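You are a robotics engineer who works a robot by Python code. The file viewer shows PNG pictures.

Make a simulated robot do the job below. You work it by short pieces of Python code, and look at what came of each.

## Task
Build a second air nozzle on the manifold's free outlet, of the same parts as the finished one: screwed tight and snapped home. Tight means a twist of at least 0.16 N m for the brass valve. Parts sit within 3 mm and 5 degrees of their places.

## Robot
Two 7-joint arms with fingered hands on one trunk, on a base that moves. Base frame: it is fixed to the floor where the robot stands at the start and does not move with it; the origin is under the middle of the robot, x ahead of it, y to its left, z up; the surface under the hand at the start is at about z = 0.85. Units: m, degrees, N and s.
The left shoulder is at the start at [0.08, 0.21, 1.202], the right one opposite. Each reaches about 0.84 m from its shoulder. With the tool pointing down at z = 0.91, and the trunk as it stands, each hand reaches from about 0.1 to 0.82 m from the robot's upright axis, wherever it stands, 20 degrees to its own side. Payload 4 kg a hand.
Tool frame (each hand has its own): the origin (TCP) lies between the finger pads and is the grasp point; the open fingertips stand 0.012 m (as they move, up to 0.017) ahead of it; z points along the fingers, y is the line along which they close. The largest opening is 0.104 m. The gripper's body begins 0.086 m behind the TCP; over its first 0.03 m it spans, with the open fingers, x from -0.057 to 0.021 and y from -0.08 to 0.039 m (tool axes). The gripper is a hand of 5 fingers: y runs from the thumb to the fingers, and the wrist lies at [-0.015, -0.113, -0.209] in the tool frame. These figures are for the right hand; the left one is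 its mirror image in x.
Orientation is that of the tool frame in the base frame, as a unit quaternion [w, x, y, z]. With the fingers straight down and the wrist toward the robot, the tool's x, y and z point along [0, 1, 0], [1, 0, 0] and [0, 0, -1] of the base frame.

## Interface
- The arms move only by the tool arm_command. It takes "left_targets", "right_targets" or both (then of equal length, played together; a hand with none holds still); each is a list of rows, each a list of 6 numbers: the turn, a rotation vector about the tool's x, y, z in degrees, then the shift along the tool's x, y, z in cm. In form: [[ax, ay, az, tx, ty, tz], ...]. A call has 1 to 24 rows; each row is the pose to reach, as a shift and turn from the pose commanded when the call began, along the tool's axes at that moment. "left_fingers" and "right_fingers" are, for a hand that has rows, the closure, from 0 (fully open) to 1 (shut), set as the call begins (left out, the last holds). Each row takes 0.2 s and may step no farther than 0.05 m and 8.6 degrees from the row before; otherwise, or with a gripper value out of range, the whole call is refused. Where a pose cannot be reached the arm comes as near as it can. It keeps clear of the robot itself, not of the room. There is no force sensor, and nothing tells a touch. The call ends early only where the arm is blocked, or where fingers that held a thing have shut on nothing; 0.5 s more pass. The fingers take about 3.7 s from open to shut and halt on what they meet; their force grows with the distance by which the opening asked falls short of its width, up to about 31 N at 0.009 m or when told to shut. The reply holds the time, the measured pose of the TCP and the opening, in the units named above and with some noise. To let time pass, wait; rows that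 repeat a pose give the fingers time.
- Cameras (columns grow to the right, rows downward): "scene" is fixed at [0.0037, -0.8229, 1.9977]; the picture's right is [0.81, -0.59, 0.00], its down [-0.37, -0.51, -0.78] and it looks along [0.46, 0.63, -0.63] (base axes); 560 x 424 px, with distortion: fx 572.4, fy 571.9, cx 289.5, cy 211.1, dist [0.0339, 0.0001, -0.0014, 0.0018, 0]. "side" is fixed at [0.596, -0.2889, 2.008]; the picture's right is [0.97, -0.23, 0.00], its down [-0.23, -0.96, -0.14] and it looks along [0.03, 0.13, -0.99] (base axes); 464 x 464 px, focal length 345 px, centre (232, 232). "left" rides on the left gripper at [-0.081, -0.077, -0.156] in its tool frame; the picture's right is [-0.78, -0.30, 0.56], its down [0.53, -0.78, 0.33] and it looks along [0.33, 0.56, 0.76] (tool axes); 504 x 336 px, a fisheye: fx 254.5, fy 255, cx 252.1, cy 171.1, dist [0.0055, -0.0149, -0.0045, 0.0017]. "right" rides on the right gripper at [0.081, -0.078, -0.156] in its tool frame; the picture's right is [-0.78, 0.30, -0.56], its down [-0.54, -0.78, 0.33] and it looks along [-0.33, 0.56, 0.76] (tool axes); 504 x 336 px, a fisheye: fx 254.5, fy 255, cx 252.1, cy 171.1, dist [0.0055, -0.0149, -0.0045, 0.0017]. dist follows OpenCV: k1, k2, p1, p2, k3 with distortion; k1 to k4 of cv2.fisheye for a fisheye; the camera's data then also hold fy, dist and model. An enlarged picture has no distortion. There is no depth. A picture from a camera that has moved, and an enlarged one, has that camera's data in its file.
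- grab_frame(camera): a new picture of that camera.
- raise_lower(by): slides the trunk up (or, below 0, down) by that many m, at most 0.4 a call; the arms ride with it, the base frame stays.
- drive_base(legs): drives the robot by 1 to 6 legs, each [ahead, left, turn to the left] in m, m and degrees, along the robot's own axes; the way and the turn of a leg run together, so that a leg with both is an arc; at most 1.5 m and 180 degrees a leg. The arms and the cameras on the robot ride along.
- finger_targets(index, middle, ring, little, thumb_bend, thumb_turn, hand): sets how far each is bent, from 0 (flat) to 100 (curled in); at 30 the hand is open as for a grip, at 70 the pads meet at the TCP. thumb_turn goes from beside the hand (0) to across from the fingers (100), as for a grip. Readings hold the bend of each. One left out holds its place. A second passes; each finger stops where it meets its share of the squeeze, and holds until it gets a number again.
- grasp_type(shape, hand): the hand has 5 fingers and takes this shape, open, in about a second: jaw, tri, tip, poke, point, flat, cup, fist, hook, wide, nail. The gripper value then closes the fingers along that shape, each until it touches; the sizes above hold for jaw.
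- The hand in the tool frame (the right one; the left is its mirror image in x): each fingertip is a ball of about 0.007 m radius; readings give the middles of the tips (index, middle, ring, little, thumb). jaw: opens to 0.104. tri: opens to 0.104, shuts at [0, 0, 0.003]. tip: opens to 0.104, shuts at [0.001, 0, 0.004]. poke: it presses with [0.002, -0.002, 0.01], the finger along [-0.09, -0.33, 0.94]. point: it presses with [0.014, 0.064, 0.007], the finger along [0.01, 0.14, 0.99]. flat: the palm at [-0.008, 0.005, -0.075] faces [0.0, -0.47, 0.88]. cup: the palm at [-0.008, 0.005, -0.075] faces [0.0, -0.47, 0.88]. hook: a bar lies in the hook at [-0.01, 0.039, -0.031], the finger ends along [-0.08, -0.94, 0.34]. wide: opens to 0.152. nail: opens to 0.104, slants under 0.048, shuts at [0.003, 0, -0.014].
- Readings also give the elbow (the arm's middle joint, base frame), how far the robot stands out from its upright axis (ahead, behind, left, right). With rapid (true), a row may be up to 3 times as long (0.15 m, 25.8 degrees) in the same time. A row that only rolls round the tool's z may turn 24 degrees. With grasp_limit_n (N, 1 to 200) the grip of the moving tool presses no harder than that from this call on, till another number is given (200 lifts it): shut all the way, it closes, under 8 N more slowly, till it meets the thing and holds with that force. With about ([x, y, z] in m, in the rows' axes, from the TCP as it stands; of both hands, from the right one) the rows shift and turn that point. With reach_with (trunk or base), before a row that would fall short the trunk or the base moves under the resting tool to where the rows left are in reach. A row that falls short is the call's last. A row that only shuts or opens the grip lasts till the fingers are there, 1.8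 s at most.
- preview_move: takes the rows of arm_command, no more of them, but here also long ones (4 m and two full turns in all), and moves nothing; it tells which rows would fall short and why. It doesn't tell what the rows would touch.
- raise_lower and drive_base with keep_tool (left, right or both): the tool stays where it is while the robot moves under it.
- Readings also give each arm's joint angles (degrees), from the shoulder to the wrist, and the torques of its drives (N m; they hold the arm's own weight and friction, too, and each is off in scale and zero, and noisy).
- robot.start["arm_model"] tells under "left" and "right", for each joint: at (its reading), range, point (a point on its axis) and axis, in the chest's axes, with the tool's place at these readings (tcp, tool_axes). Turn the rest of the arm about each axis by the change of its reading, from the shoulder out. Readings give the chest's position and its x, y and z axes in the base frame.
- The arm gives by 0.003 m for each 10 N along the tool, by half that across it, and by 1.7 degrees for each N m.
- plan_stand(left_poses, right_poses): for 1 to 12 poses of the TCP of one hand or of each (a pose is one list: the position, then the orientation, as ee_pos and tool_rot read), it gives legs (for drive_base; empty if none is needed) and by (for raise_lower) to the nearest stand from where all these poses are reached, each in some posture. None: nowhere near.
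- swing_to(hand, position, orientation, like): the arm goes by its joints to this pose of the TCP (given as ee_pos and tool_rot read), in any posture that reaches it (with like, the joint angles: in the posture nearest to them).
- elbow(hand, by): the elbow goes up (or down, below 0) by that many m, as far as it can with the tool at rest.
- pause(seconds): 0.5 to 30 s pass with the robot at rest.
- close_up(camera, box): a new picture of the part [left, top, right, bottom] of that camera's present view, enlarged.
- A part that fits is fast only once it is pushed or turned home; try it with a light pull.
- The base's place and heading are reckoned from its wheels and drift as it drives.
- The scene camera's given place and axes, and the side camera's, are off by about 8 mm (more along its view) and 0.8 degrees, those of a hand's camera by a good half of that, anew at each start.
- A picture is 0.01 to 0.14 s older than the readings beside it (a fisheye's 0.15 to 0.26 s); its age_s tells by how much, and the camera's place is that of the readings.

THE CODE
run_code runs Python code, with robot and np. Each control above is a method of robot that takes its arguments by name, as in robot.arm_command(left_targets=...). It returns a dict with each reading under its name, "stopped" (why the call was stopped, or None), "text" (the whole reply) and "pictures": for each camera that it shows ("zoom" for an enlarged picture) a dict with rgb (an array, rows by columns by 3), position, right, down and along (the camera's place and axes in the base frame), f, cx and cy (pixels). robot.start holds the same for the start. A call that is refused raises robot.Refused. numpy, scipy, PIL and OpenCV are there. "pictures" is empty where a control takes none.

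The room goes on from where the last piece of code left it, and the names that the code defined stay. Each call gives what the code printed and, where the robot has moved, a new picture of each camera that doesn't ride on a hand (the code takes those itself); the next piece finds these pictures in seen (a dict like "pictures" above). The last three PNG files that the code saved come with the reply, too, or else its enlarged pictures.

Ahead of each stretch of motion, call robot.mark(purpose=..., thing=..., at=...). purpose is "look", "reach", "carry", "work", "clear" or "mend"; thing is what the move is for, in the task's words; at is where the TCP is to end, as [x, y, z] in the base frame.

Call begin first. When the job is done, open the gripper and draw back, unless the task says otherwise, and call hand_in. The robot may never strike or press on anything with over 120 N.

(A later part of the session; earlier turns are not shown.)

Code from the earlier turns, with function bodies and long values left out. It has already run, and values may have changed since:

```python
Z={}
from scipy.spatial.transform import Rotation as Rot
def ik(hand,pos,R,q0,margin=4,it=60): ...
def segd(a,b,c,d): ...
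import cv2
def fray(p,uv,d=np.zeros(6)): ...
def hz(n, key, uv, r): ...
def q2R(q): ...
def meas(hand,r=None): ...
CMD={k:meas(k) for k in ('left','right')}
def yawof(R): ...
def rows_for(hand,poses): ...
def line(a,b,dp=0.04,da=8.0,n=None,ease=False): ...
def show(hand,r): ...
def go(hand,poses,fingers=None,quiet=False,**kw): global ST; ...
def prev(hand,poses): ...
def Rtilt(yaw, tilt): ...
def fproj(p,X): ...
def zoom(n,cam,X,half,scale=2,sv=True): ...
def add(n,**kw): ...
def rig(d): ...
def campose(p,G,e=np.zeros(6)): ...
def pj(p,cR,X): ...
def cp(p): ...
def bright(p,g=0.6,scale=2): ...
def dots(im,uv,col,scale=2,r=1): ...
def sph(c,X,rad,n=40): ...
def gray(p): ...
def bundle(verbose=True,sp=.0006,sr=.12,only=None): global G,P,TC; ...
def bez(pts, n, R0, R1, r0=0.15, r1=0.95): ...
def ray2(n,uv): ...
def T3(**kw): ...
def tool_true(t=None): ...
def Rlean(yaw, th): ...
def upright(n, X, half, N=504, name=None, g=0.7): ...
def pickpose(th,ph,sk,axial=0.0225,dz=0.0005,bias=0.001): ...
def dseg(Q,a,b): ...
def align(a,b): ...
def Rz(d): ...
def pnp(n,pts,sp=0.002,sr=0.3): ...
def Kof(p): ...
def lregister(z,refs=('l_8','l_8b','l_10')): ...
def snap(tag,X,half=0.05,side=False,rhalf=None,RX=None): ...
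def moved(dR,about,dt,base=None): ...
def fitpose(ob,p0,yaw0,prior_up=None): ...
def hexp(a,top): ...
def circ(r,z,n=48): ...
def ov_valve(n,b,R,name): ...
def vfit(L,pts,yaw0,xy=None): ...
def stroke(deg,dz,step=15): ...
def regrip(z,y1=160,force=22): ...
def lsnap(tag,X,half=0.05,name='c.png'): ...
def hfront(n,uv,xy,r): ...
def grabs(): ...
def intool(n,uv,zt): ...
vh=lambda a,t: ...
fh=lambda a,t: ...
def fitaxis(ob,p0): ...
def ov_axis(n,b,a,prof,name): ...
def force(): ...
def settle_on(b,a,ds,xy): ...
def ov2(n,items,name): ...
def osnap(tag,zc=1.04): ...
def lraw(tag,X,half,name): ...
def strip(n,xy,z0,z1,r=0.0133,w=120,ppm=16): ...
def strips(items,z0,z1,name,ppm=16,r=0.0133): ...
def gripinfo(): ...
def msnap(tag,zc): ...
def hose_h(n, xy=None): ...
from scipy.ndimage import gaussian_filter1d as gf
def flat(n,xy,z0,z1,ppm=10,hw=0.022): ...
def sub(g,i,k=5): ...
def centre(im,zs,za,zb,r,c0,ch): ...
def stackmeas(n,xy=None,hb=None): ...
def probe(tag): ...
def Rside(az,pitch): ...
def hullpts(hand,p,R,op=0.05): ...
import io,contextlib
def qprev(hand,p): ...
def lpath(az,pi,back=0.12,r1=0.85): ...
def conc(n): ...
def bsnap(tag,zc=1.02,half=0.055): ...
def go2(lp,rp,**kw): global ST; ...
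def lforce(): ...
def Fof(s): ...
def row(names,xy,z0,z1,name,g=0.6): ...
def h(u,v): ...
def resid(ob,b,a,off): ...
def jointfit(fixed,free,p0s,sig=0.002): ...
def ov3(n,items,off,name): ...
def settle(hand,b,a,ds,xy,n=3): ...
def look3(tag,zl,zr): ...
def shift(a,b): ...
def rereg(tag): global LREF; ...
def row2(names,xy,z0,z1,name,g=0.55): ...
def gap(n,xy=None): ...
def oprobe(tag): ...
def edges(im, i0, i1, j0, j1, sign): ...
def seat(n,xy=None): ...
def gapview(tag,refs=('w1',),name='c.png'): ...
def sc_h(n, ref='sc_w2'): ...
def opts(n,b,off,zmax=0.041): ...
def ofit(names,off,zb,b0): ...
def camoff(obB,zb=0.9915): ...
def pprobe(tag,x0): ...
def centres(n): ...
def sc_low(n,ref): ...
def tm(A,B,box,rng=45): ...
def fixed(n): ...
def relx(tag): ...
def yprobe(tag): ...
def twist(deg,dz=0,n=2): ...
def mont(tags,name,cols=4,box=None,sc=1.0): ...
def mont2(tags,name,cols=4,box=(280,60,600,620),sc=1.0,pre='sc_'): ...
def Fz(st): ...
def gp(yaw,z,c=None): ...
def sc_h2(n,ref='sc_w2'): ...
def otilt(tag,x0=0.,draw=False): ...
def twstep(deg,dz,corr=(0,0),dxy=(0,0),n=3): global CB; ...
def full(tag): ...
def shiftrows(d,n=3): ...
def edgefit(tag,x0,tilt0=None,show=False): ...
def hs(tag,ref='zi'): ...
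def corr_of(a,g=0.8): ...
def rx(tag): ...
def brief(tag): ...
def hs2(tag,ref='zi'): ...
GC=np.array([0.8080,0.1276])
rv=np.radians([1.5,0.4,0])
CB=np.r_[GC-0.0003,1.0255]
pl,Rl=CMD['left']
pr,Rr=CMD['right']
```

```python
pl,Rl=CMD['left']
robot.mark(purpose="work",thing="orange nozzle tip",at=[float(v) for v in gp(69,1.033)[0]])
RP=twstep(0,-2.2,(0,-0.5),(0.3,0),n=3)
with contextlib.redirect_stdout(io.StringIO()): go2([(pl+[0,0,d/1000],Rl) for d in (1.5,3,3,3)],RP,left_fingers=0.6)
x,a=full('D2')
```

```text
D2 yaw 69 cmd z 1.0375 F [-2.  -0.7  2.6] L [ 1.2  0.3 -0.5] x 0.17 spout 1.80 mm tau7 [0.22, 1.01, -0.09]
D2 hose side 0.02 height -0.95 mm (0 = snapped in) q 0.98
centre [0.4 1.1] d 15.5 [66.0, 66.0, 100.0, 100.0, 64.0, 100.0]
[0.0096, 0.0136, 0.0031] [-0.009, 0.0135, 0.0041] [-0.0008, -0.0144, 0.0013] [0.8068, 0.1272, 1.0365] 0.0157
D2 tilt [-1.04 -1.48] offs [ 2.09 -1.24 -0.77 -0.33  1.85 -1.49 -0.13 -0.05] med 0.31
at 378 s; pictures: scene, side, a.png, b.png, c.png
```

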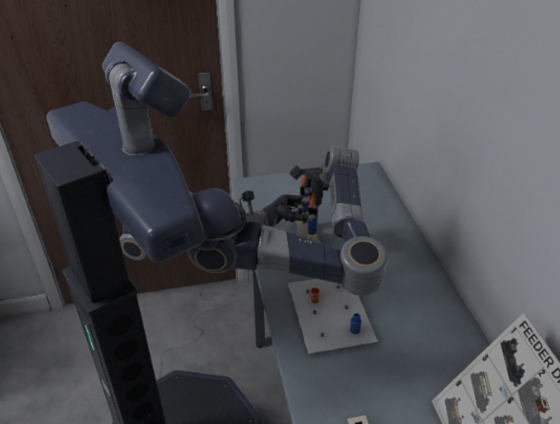

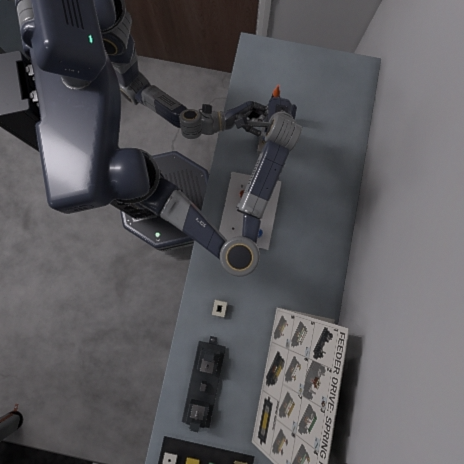

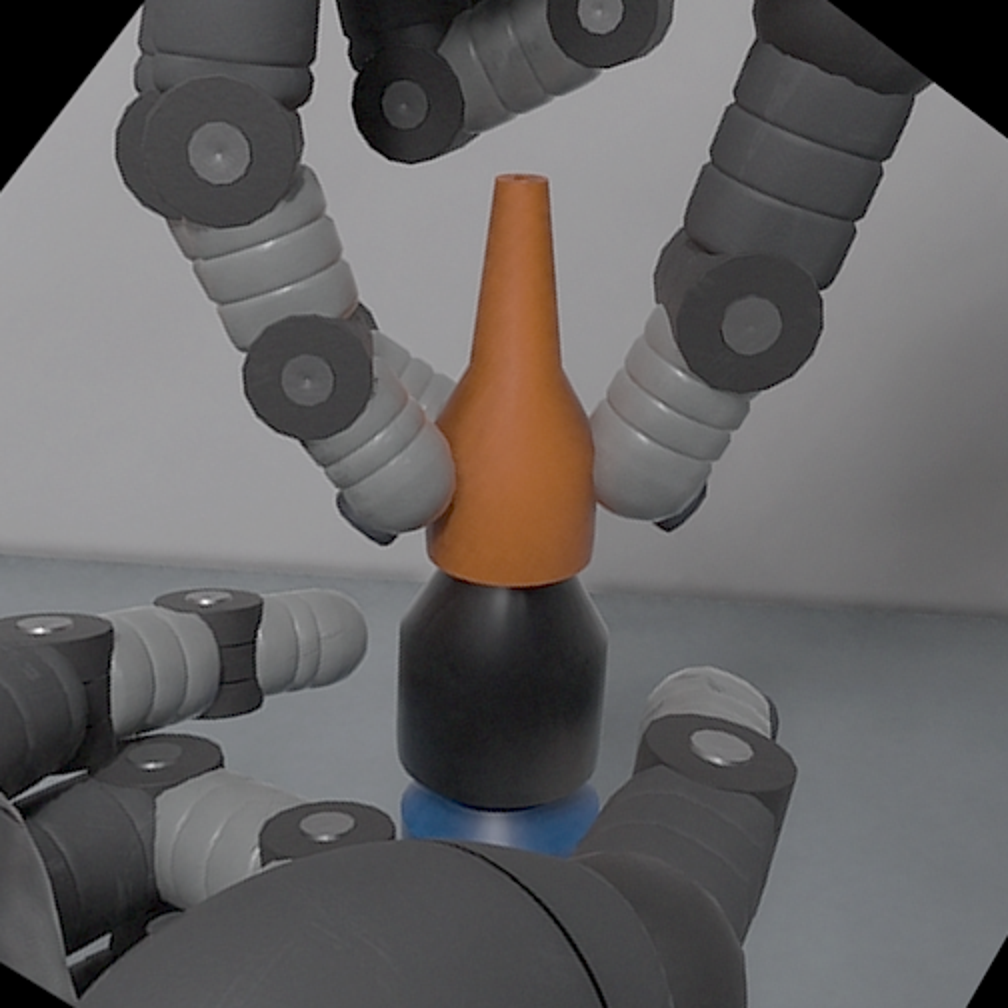

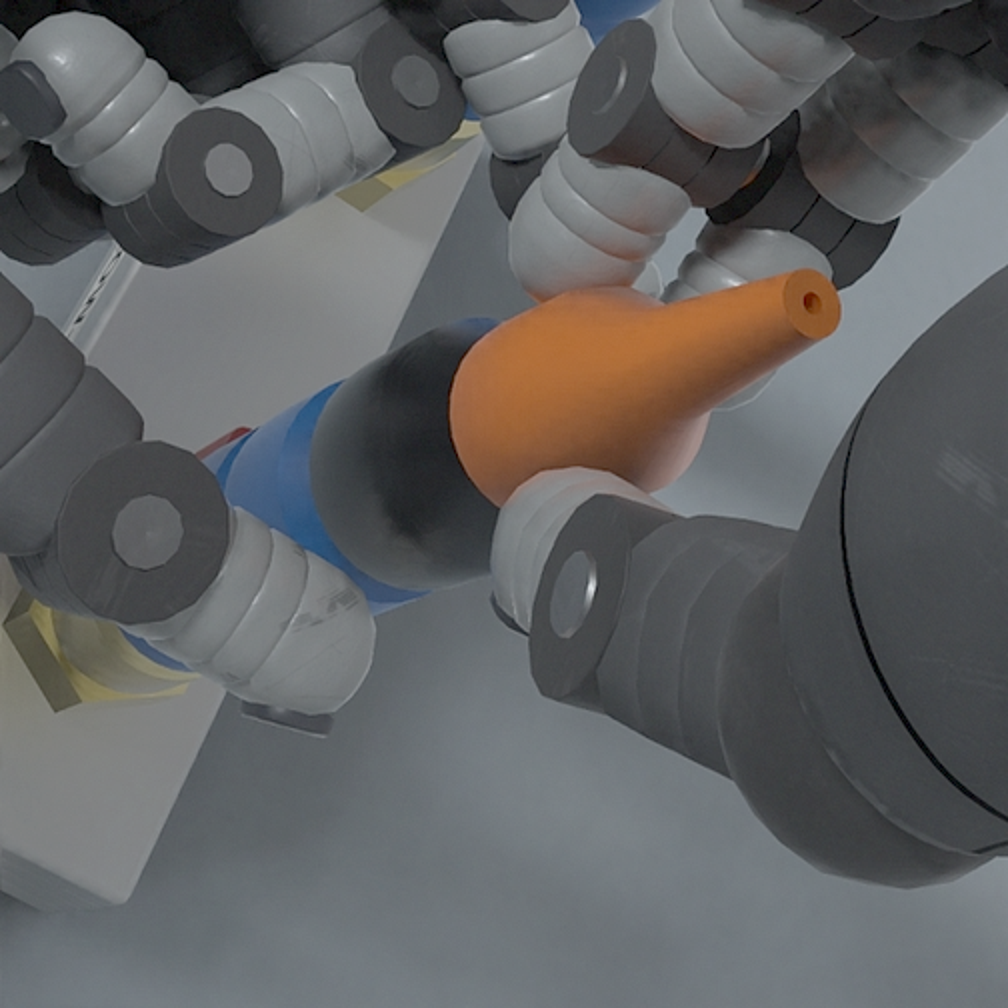

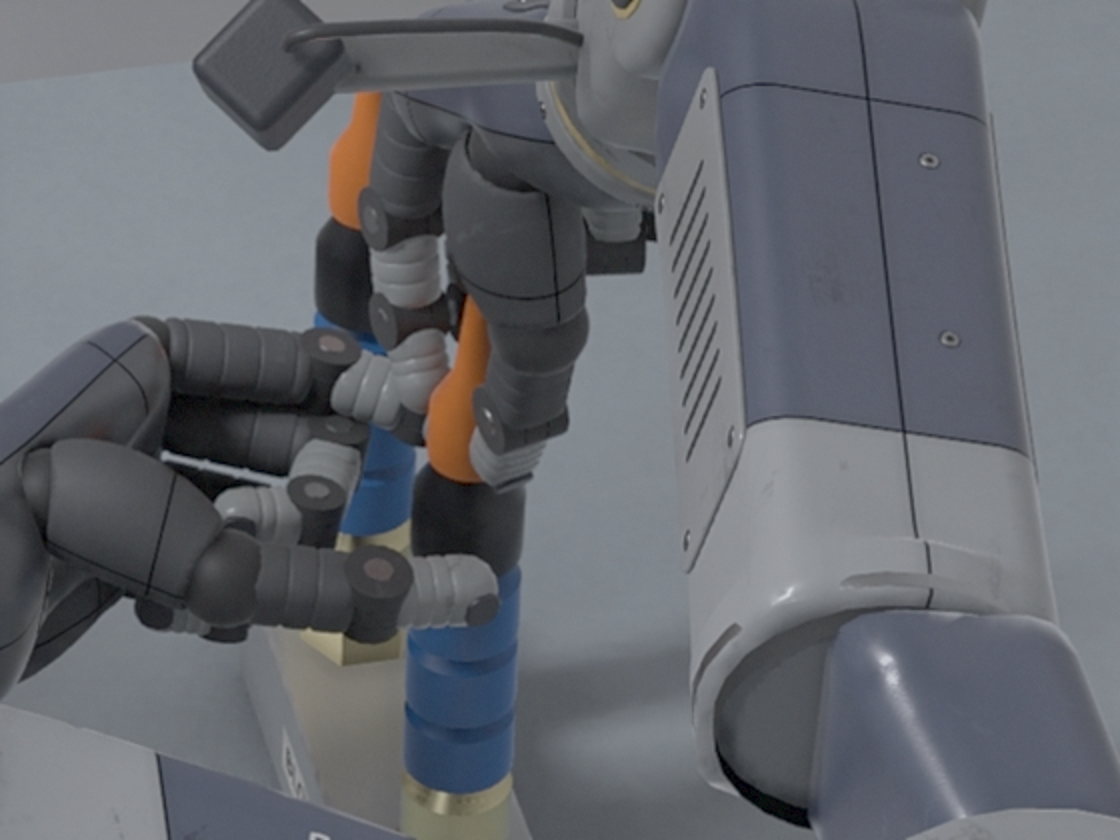

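```python
def bgap(tag):
    I=fixed('l_'+tag).astype(float);bl=I[...,2]-I[...,0];m=bl[370:430,185:215]>22
    g=gf(I[:,228:240,2].mean(1),1,order=1);i=385+g[385:425].argmax();bot=sub(g,i)
    xs=np.nonzero(m[-22:-14].any(0))[0];x0=185+xs.min();g=gf(bl[:,x0+1:x0+4].mean(1),1,order=1);i=375+g[375:420].argmax();return round((sub(g,i)-bot)/3.55,2)
print([(t,bgap(t)) for t in ('zh','zk','zq','A7','C1','C3','D1','D2')])
go('right',twstep(0,-2.5,(1.0,1.5),(0.2,1.2)),quiet=True)
x,a=full('D3');print(bgap('D3'))
```

```text
[('zh', np.float64(-3.23)), ('zk', np.float64(-3.71)), ('zq', np.float64(-3.32)), ('A7', np.float64(-3.01)), ('C1', np.float64(-3.13)), ('C3', np.float64(-2.88)), ('D1', np.float64(-2.27)), ('D2', np.float64(-1.81))]
D3 yaw 69 cmd z 1.0351 F [-2.7 -1.3 -0. ] L [ 2.  -0.  -0.6] x -0.24 spout -1.02 mm tau7 [0.12, 0.5, -0.06]
D3 hose side -0.07 height -0.79 mm (0 = snapped in) q 0.98
centre [1.5 1.2] d 14.8 [65.0, 66.0, 100.0, 100.0, 64.0, 100.0]
[0.0096, 0.0136, 0.0031] [-0.0084, 0.0122, 0.0028] [-0.0006, -0.0135, 0.0017] [0.8081, 0.1281, 1.0357] 0.0153
D3 tilt [0.39 0.53] offs [ 2.51  0.13 -1.43 -0.52  3.97  0.14 -0.14 -0.08] med 0.33
-2.97
at 379 s; pictures: scene, side, a.png, b.png, c.png
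```

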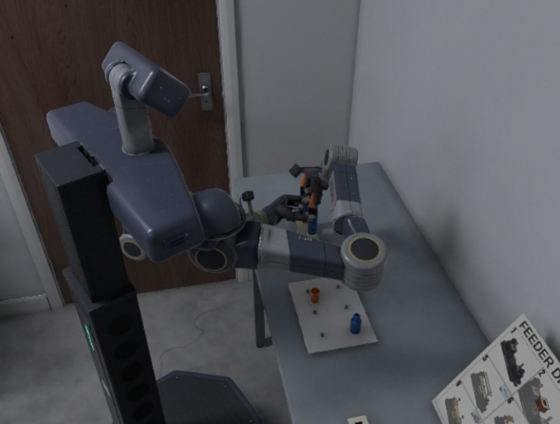

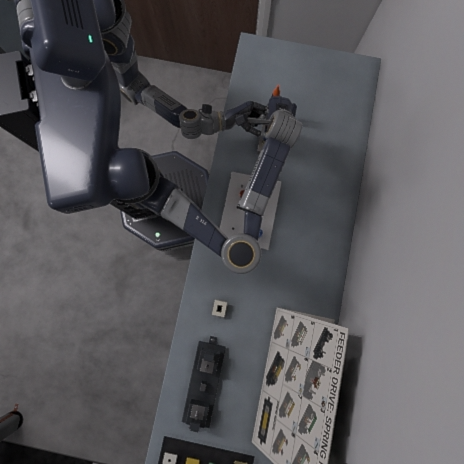

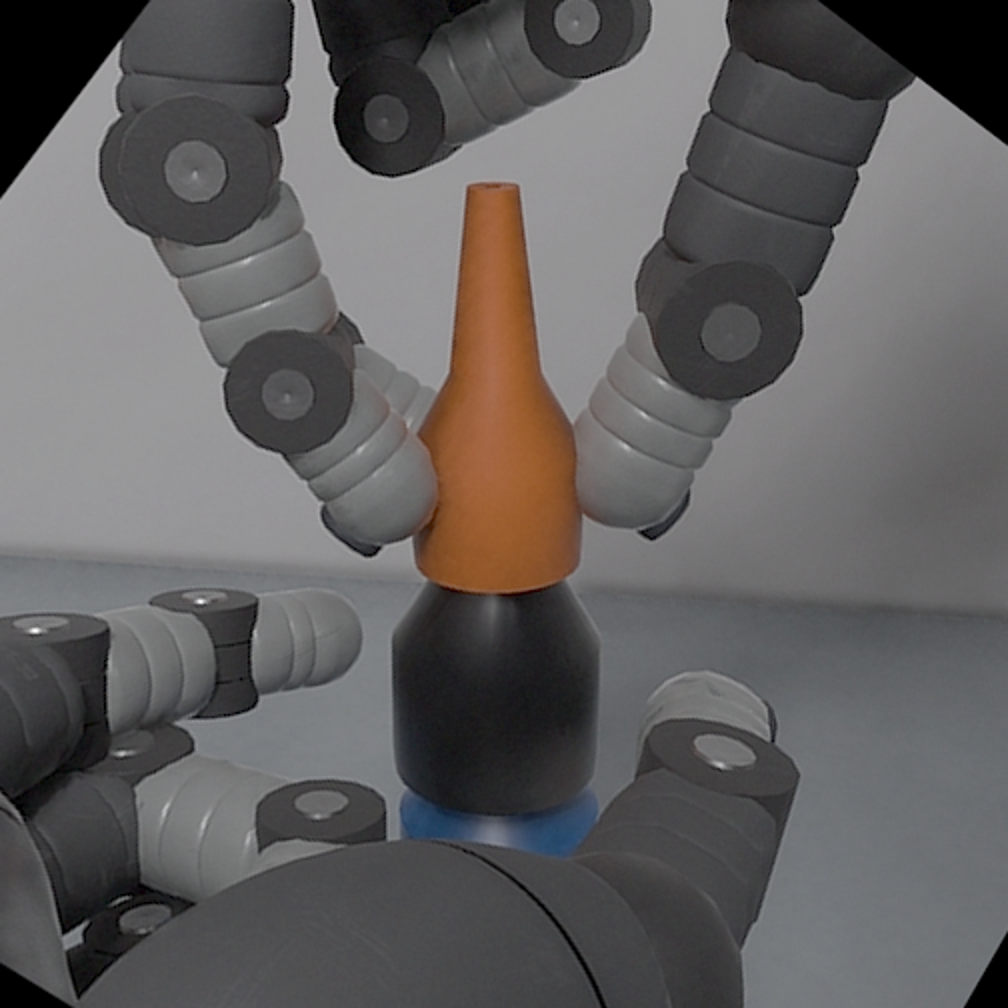

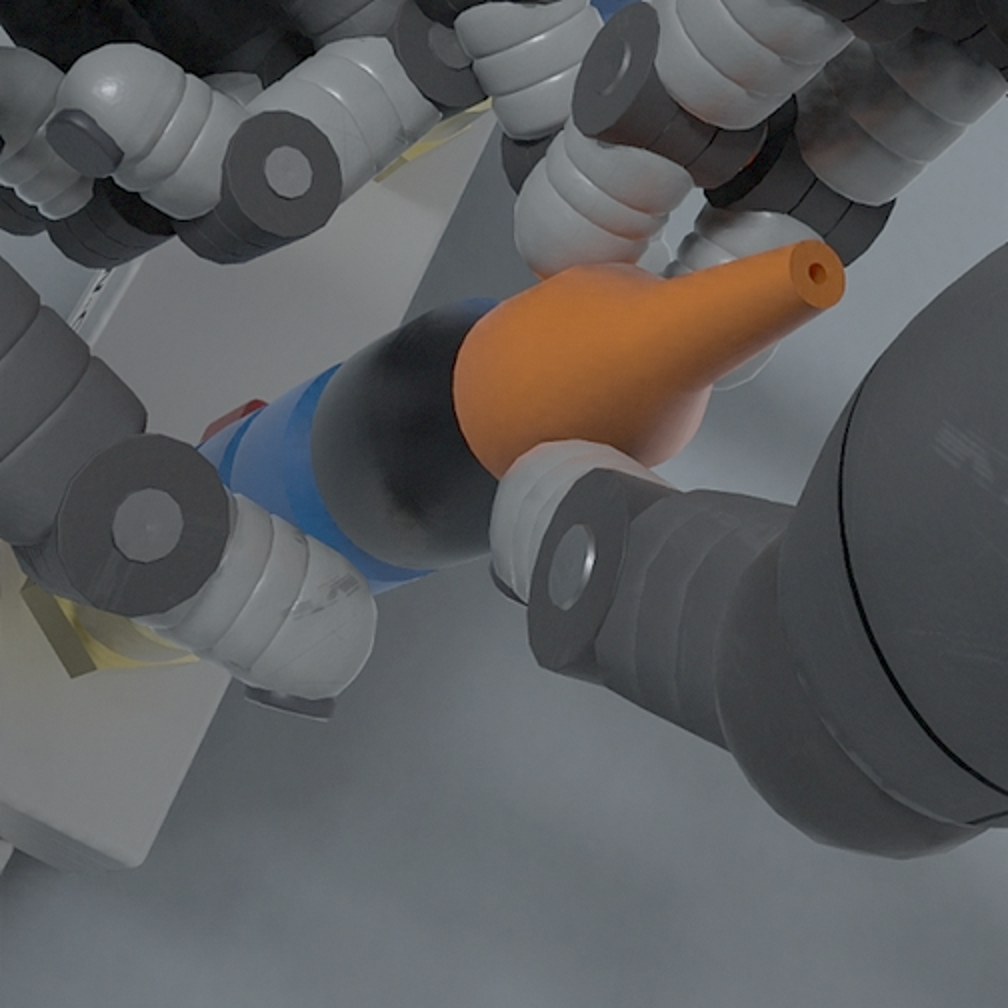

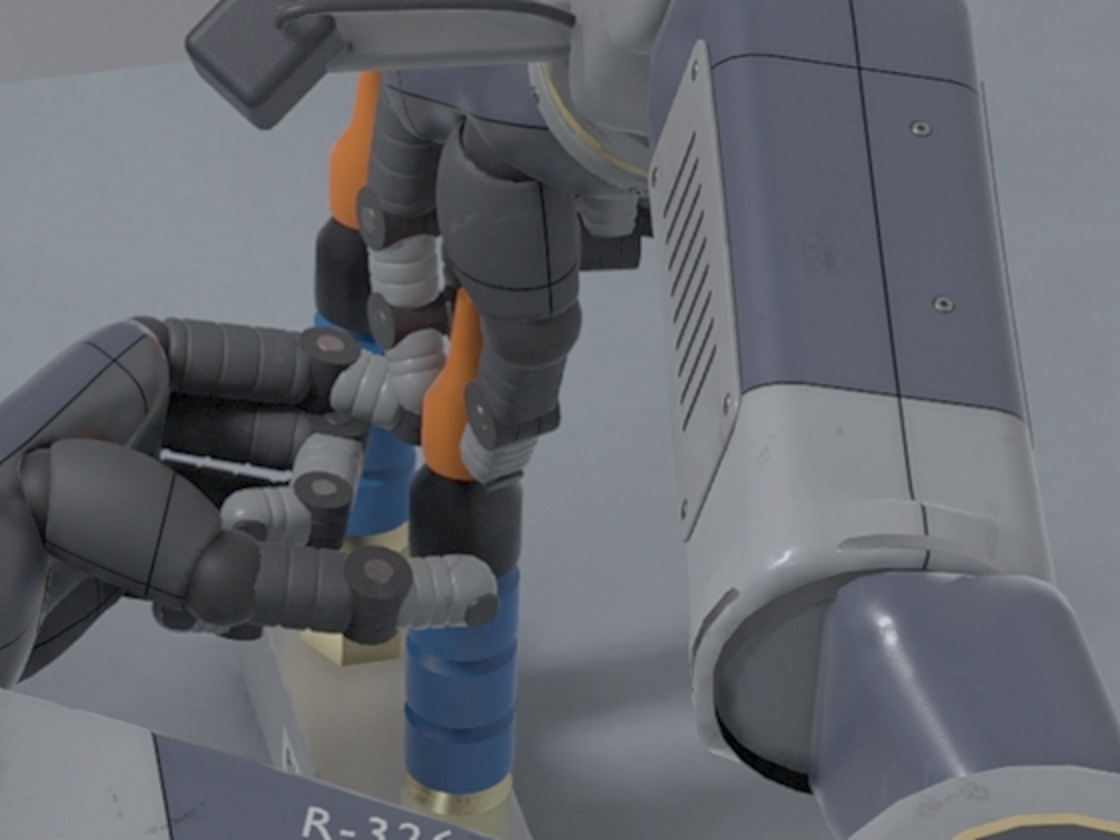

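```python
go('right',twstep(0,-2.0,(0,-0.2),(0.3,-0.3)),quiet=True)
x,a=full('D4');print(bgap('D4'))
```

```text
D4 yaw 69 cmd z 1.0331 F [-2.3 -1.3 -4.9] L [ 2.6 -0.3 -0.7] x -0.74 spout -1.45 mm tau7 [-0.15, 0.11, -0.21]
D4 hose side 0.03 height 0.07 mm (0 = snapped in) q 0.98
centre [1.5 1.2] d 14.8 [65.0, 67.0, 100.0, 100.0, 64.0, 100.0]
[0.0096, 0.0136, 0.0031] [-0.0084, 0.0122, 0.0028] [-0.0006, -0.0135, 0.0017] [0.8083, 0.1263, 1.0361] 0.0156
D4 tilt [0.18 0.7 ] offs [ 2.46  0.12 -1.01  0.15  2.94 -1.52 -0.14 -0.04] med 0.33
-3.63
at 380 s; pictures: scene, side, a.png, b.png, c.png
```

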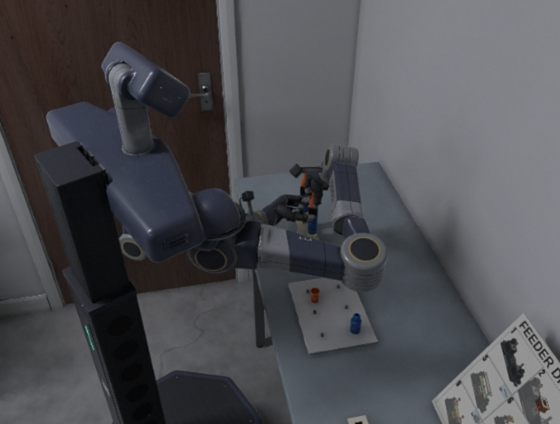

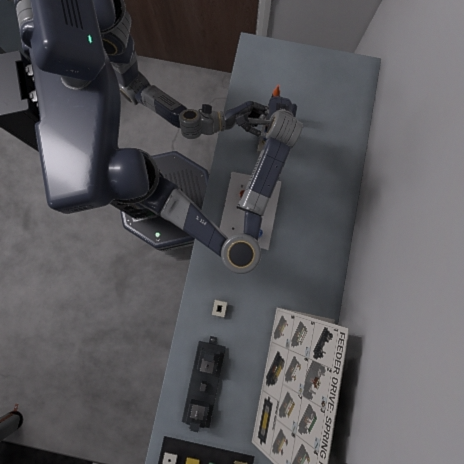

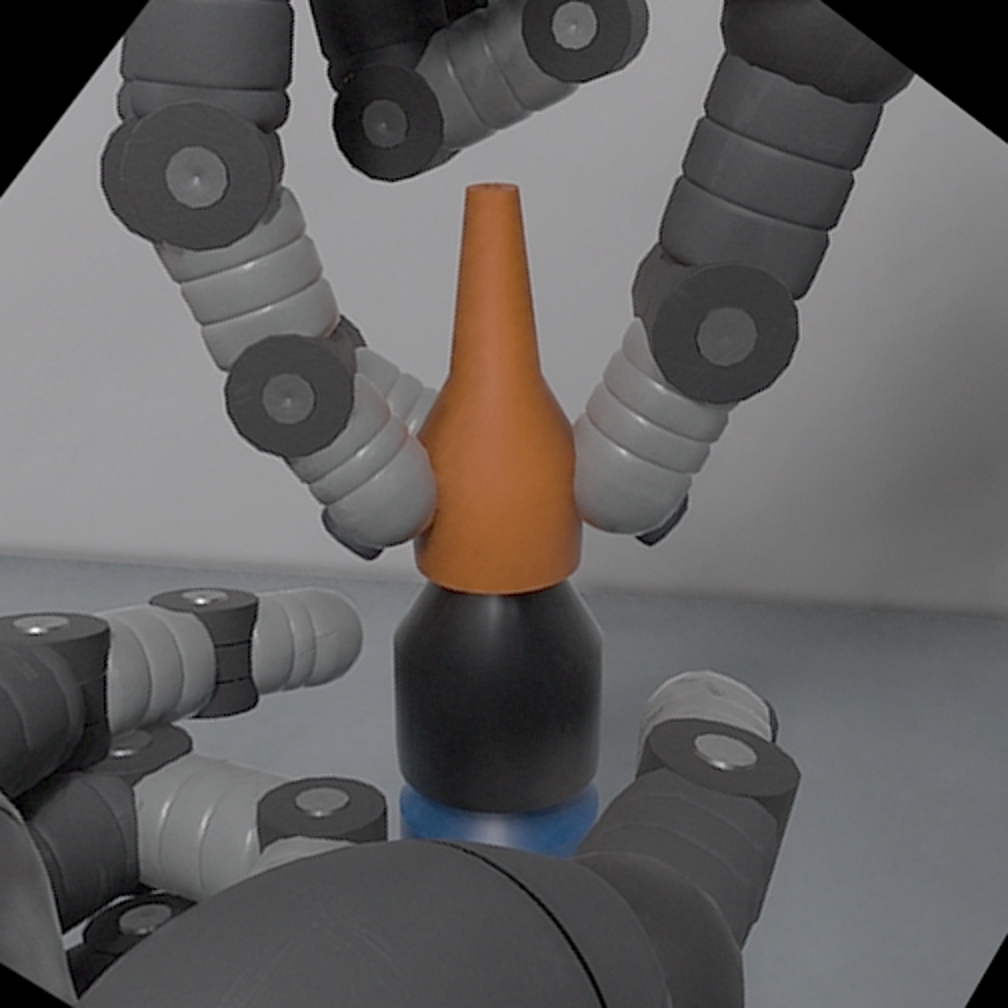

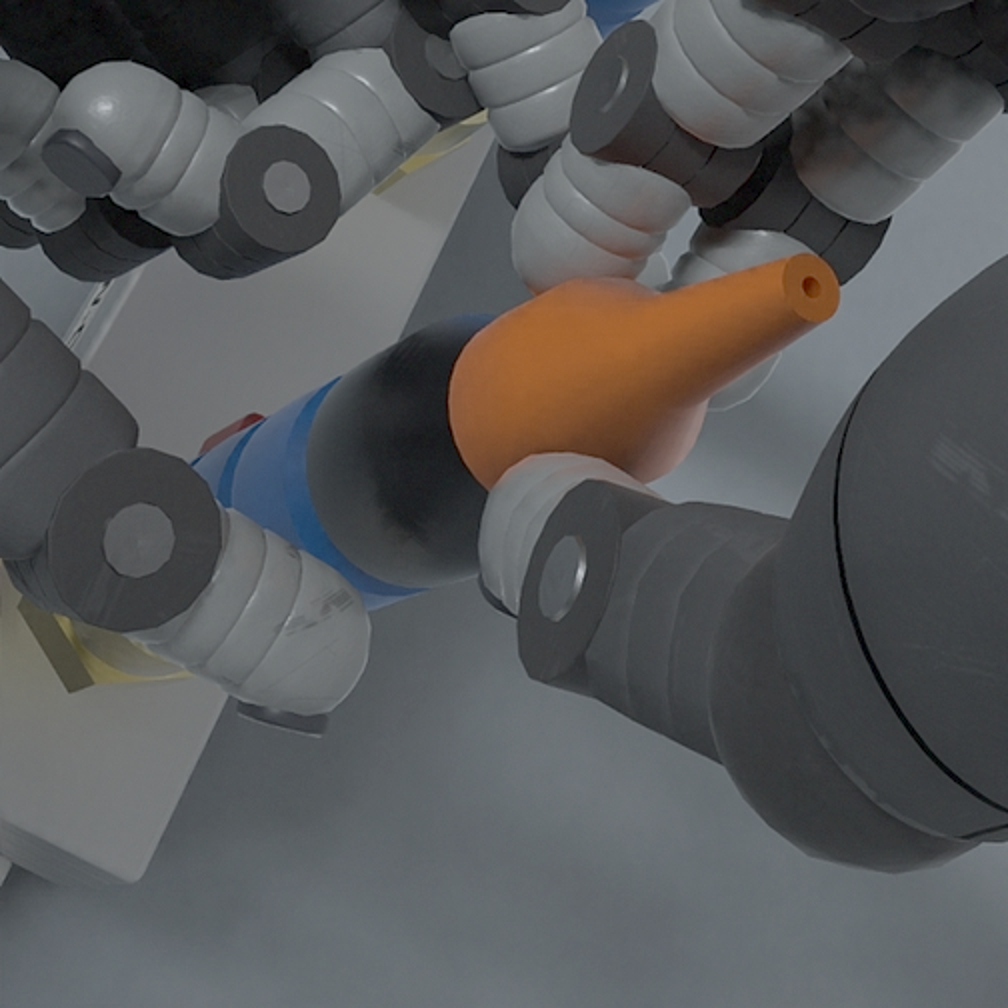

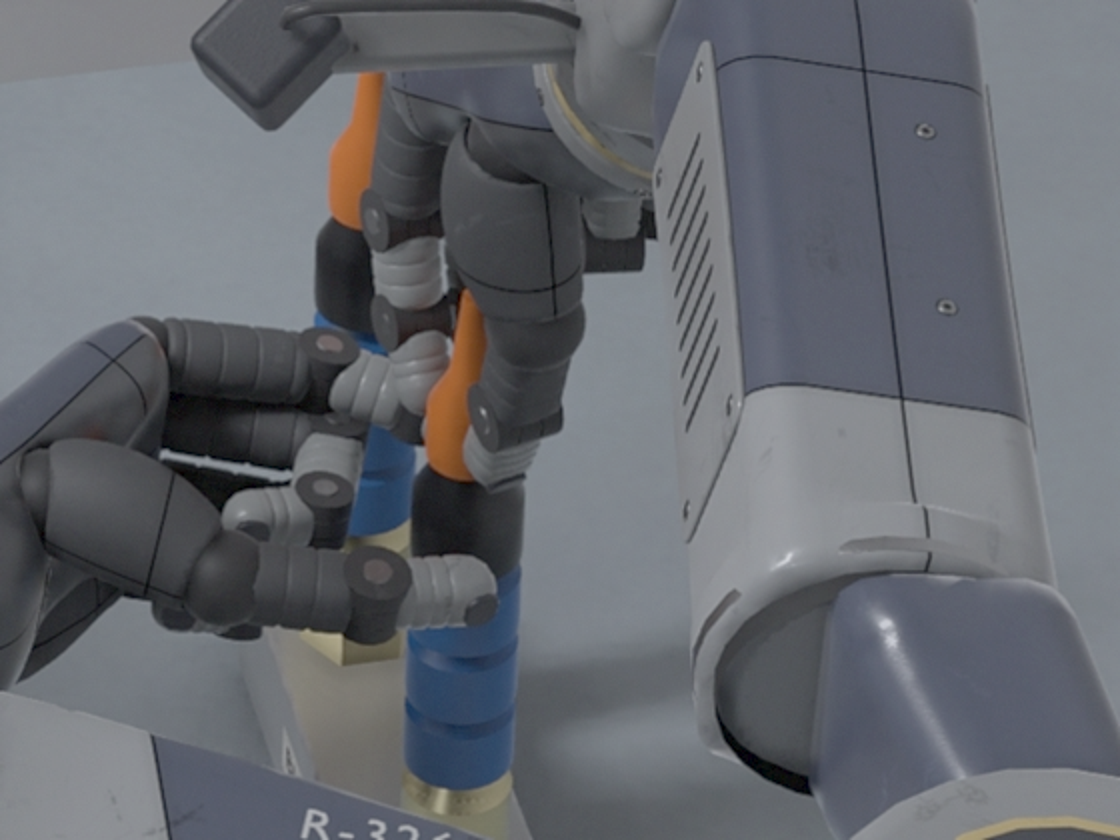

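```python
def fine(tag,ref='zk'):
    A=cv2.resize(fixed('l_'+ref).astype('float32'),None,fx=3,fy=3,interpolation=cv2.INTER_CUBIC);B=cv2.resize(fixed('l_'+tag).astype('float32'),None,fx=3,fy=3,interpolation=cv2.INTER_CUBIC)
    def prof(I):
        G=cv2.GaussianBlur(I[...,2],(0,0),1.5);O=cv2.GaussianBlur(I[...,0]-I[...,2],(0,0),1.5)
        m=O>0.45*np.percentile(O[O>15],70);nl,lb,st,_=cv2.connectedComponentsWithStats(m.astype('uint8'));m=lb==1+st[1:,4].argmax();ys,xs=np.nonzero(m);j=int(xs[ys>ys.max()-8].mean())
        g=-gf(O[:,j-12:j+13].mean(1),2,order=1);i=ys.max()-12+g[ys.max()-12:ys.max()+12].argmax();rim=sub(g,i)
        jt=int(xs[ys<ys.min()+20].mean());g=gf(O[:,jt-15:jt+16].mean(1),2,order=1);i=ys.min()-12+g[ys.min()-12:ys.min()+12].argmax();top=sub(g,i)
        def width(y):
            g=gf(G[int(y)],1.5,order=1);l=sub(-g,j-190+(-g[j-190:j-90]).argmax());r=sub(g,j+90+g[j+90:j+190].argmax());return r-l,(r+l)/2
        y1=np.arange(int(rim)+12,int(rim)+42,2);w1=np.array([width(y)[0] for y in y1]);y2=np.arange(int(rim)+90,int(rim)+130,3);w2=np.array([width(y) for y in y2]);W=np.median(w2[:,0])
        k=np.polyfit(y1,w1,1);ysh=(W*0.88-k[1])/k[0];s=W/26.6
        return (ysh-rim)/s/0.92,(ysh-top)/s/1.02,(xs[ys<ys.min()+20].mean()-np.median(w2[:,1]))/s,W
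    a,b=np.array(prof(A)),np.array(prof(B));print(tag,'x by rim %.2f by top %.2f spout %.2f W %.1f'%(b[0]-a[0]-1.1,b[1]-a[1]-1.1,b[2],b[3]))
for t in ('zk','zl','zn','zo','zq','C3','D3','D4'): fine(t)
with contextlib.redirect_stdout(io.StringIO()): look3('D5',1.028,1.02)
fine('D5');print(Z['l_D5']['t'])
```

```text
zk x by rim -1.10 by top -1.10 spout 0.70 W 310.1
zl x by rim -1.50 by top -1.50 spout -2.63 W 308.2
zn x by rim -1.75 by top -1.81 spout -2.32 W 305.6
zo x by rim -1.60 by top -1.57 spout -2.42 W 309.9
zq x by rim -1.03 by top -1.13 spout -0.96 W 309.8
C3 x by rim -1.13 by top -1.31 spout -0.85 W 311.6
D3 x by rim 0.01 by top -0.19 spout -0.17 W 311.1
D4 x by rim -0.37 by top -0.53 spout -0.59 W 310.4
D5 x by rim -0.36 by top -0.52 spout -0.59 W 310.4
379.8
at 380 s; pictures: a.png, b.png, c.png
```

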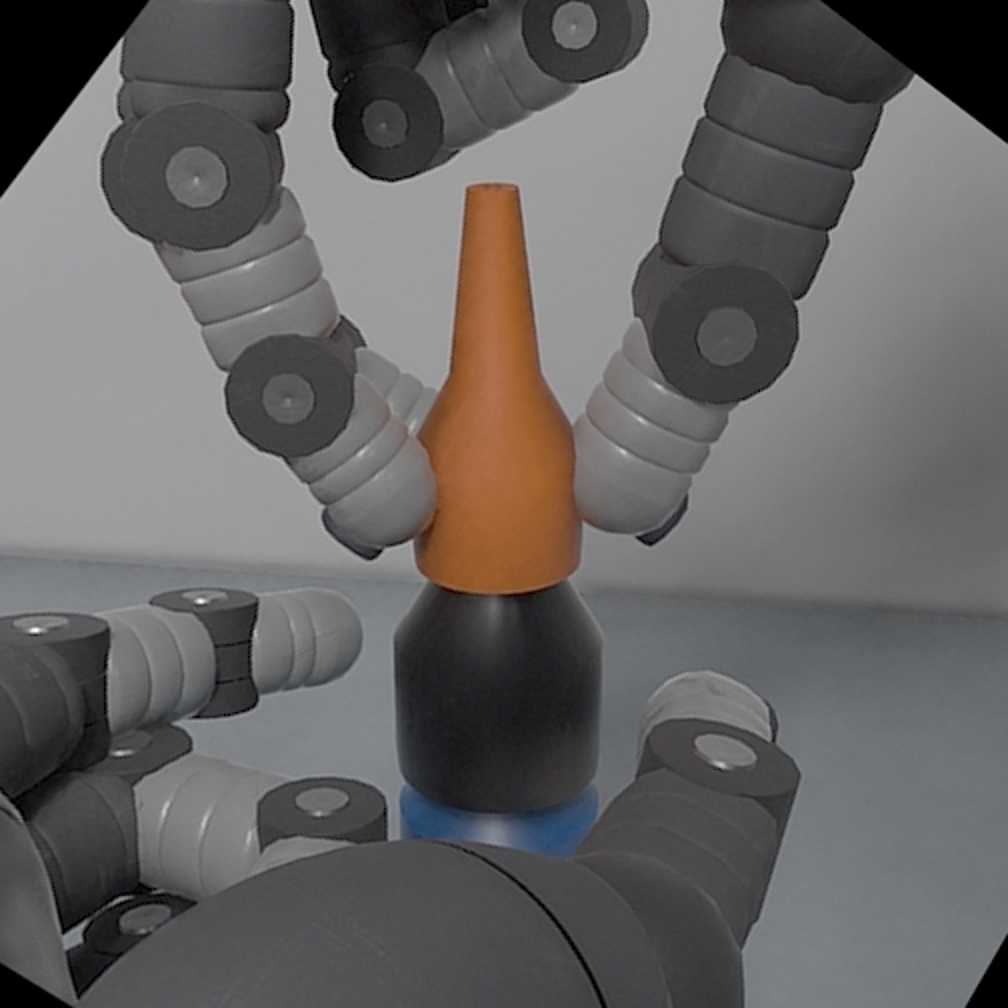

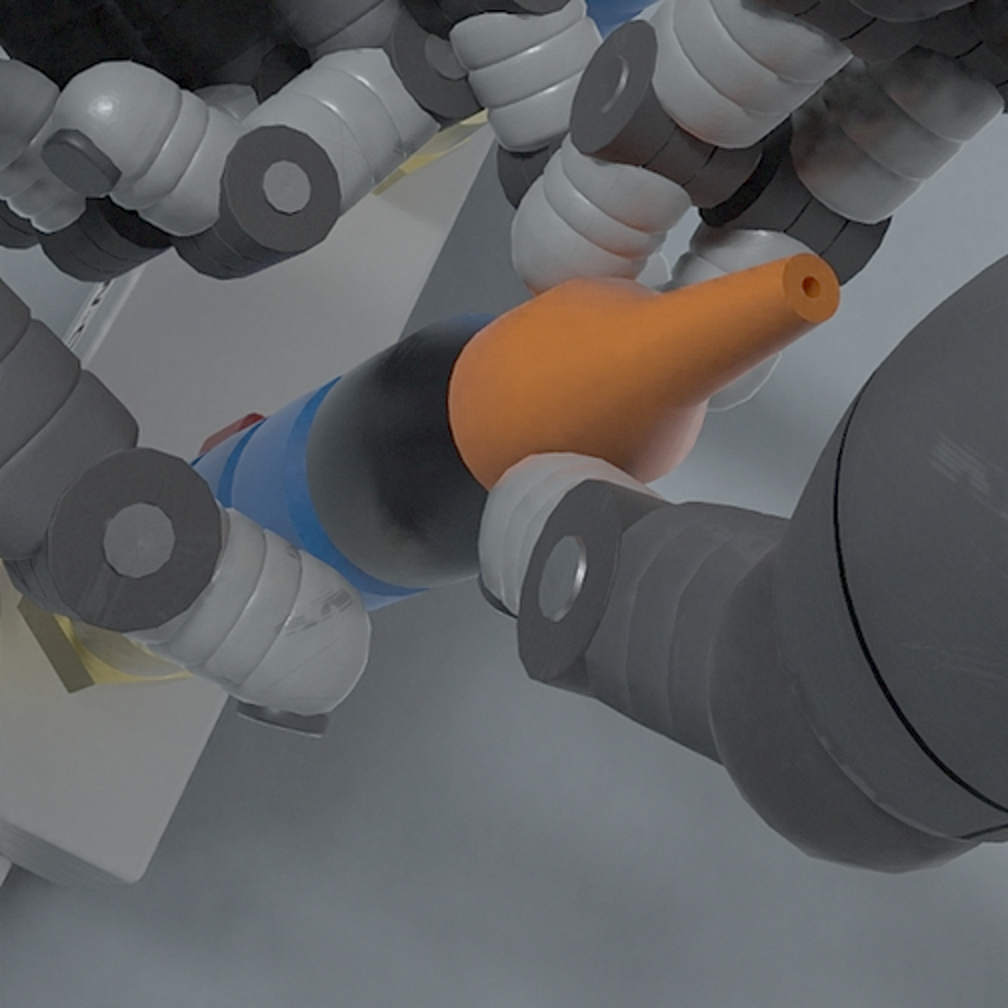

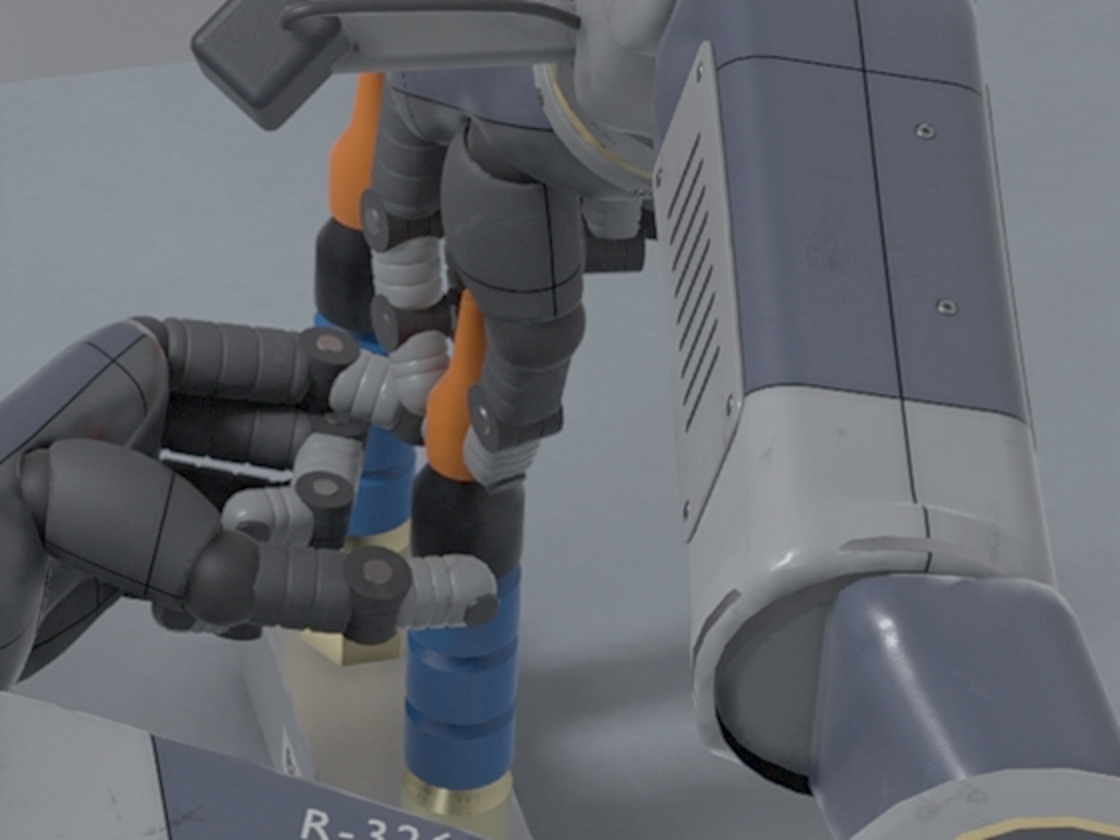

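```python
robot.mark(purpose="clear",thing="orange nozzle tip",at=[float(v) for v in CMD['right'][0]+[0,0,0.012]])
pr,Rr=CMD['right']
go('right',[(pr+[0,0,d/1000],Rr) for d in (1.5,2.8,3.5,5,8,12,12)],fingers=0.66,quiet=True)
x,a=full('E1');print(bgap('E1'));fine('E1')
```

```text
E1 yaw 69 cmd z 1.0451 F [-1.8 -0.7  2.7] L [ 1.6  0.1 -0.4] x -0.64 spout -0.99 mm tau7 [0.22, 1.01, -0.12]
E1 hose side 0.06 height 0.08 mm (0 = snapped in) q 0.98
centre [-0.9  0.7] d 25.5 [57.0, 56.0, 95.0, 97.0, 56.0, 100.0]
[0.0089, 0.0243, 0.0044] [-0.0092, 0.0249, 0.0031] [0.0001, -0.0248, 0.0028] [0.8084, 0.1271, 1.0451] 0.0362
E1 tilt [0.13 0.48] offs [ 2.34 -0.3  -0.88  1.11  2.17 -1.69 -0.11 -0.01] med 0.28
-3.7
E1 x by rim -0.40 by top -0.47 spout -0.13 W 310.9
at 381 s; pictures: scene, side, a.png, b.png, c.png
```

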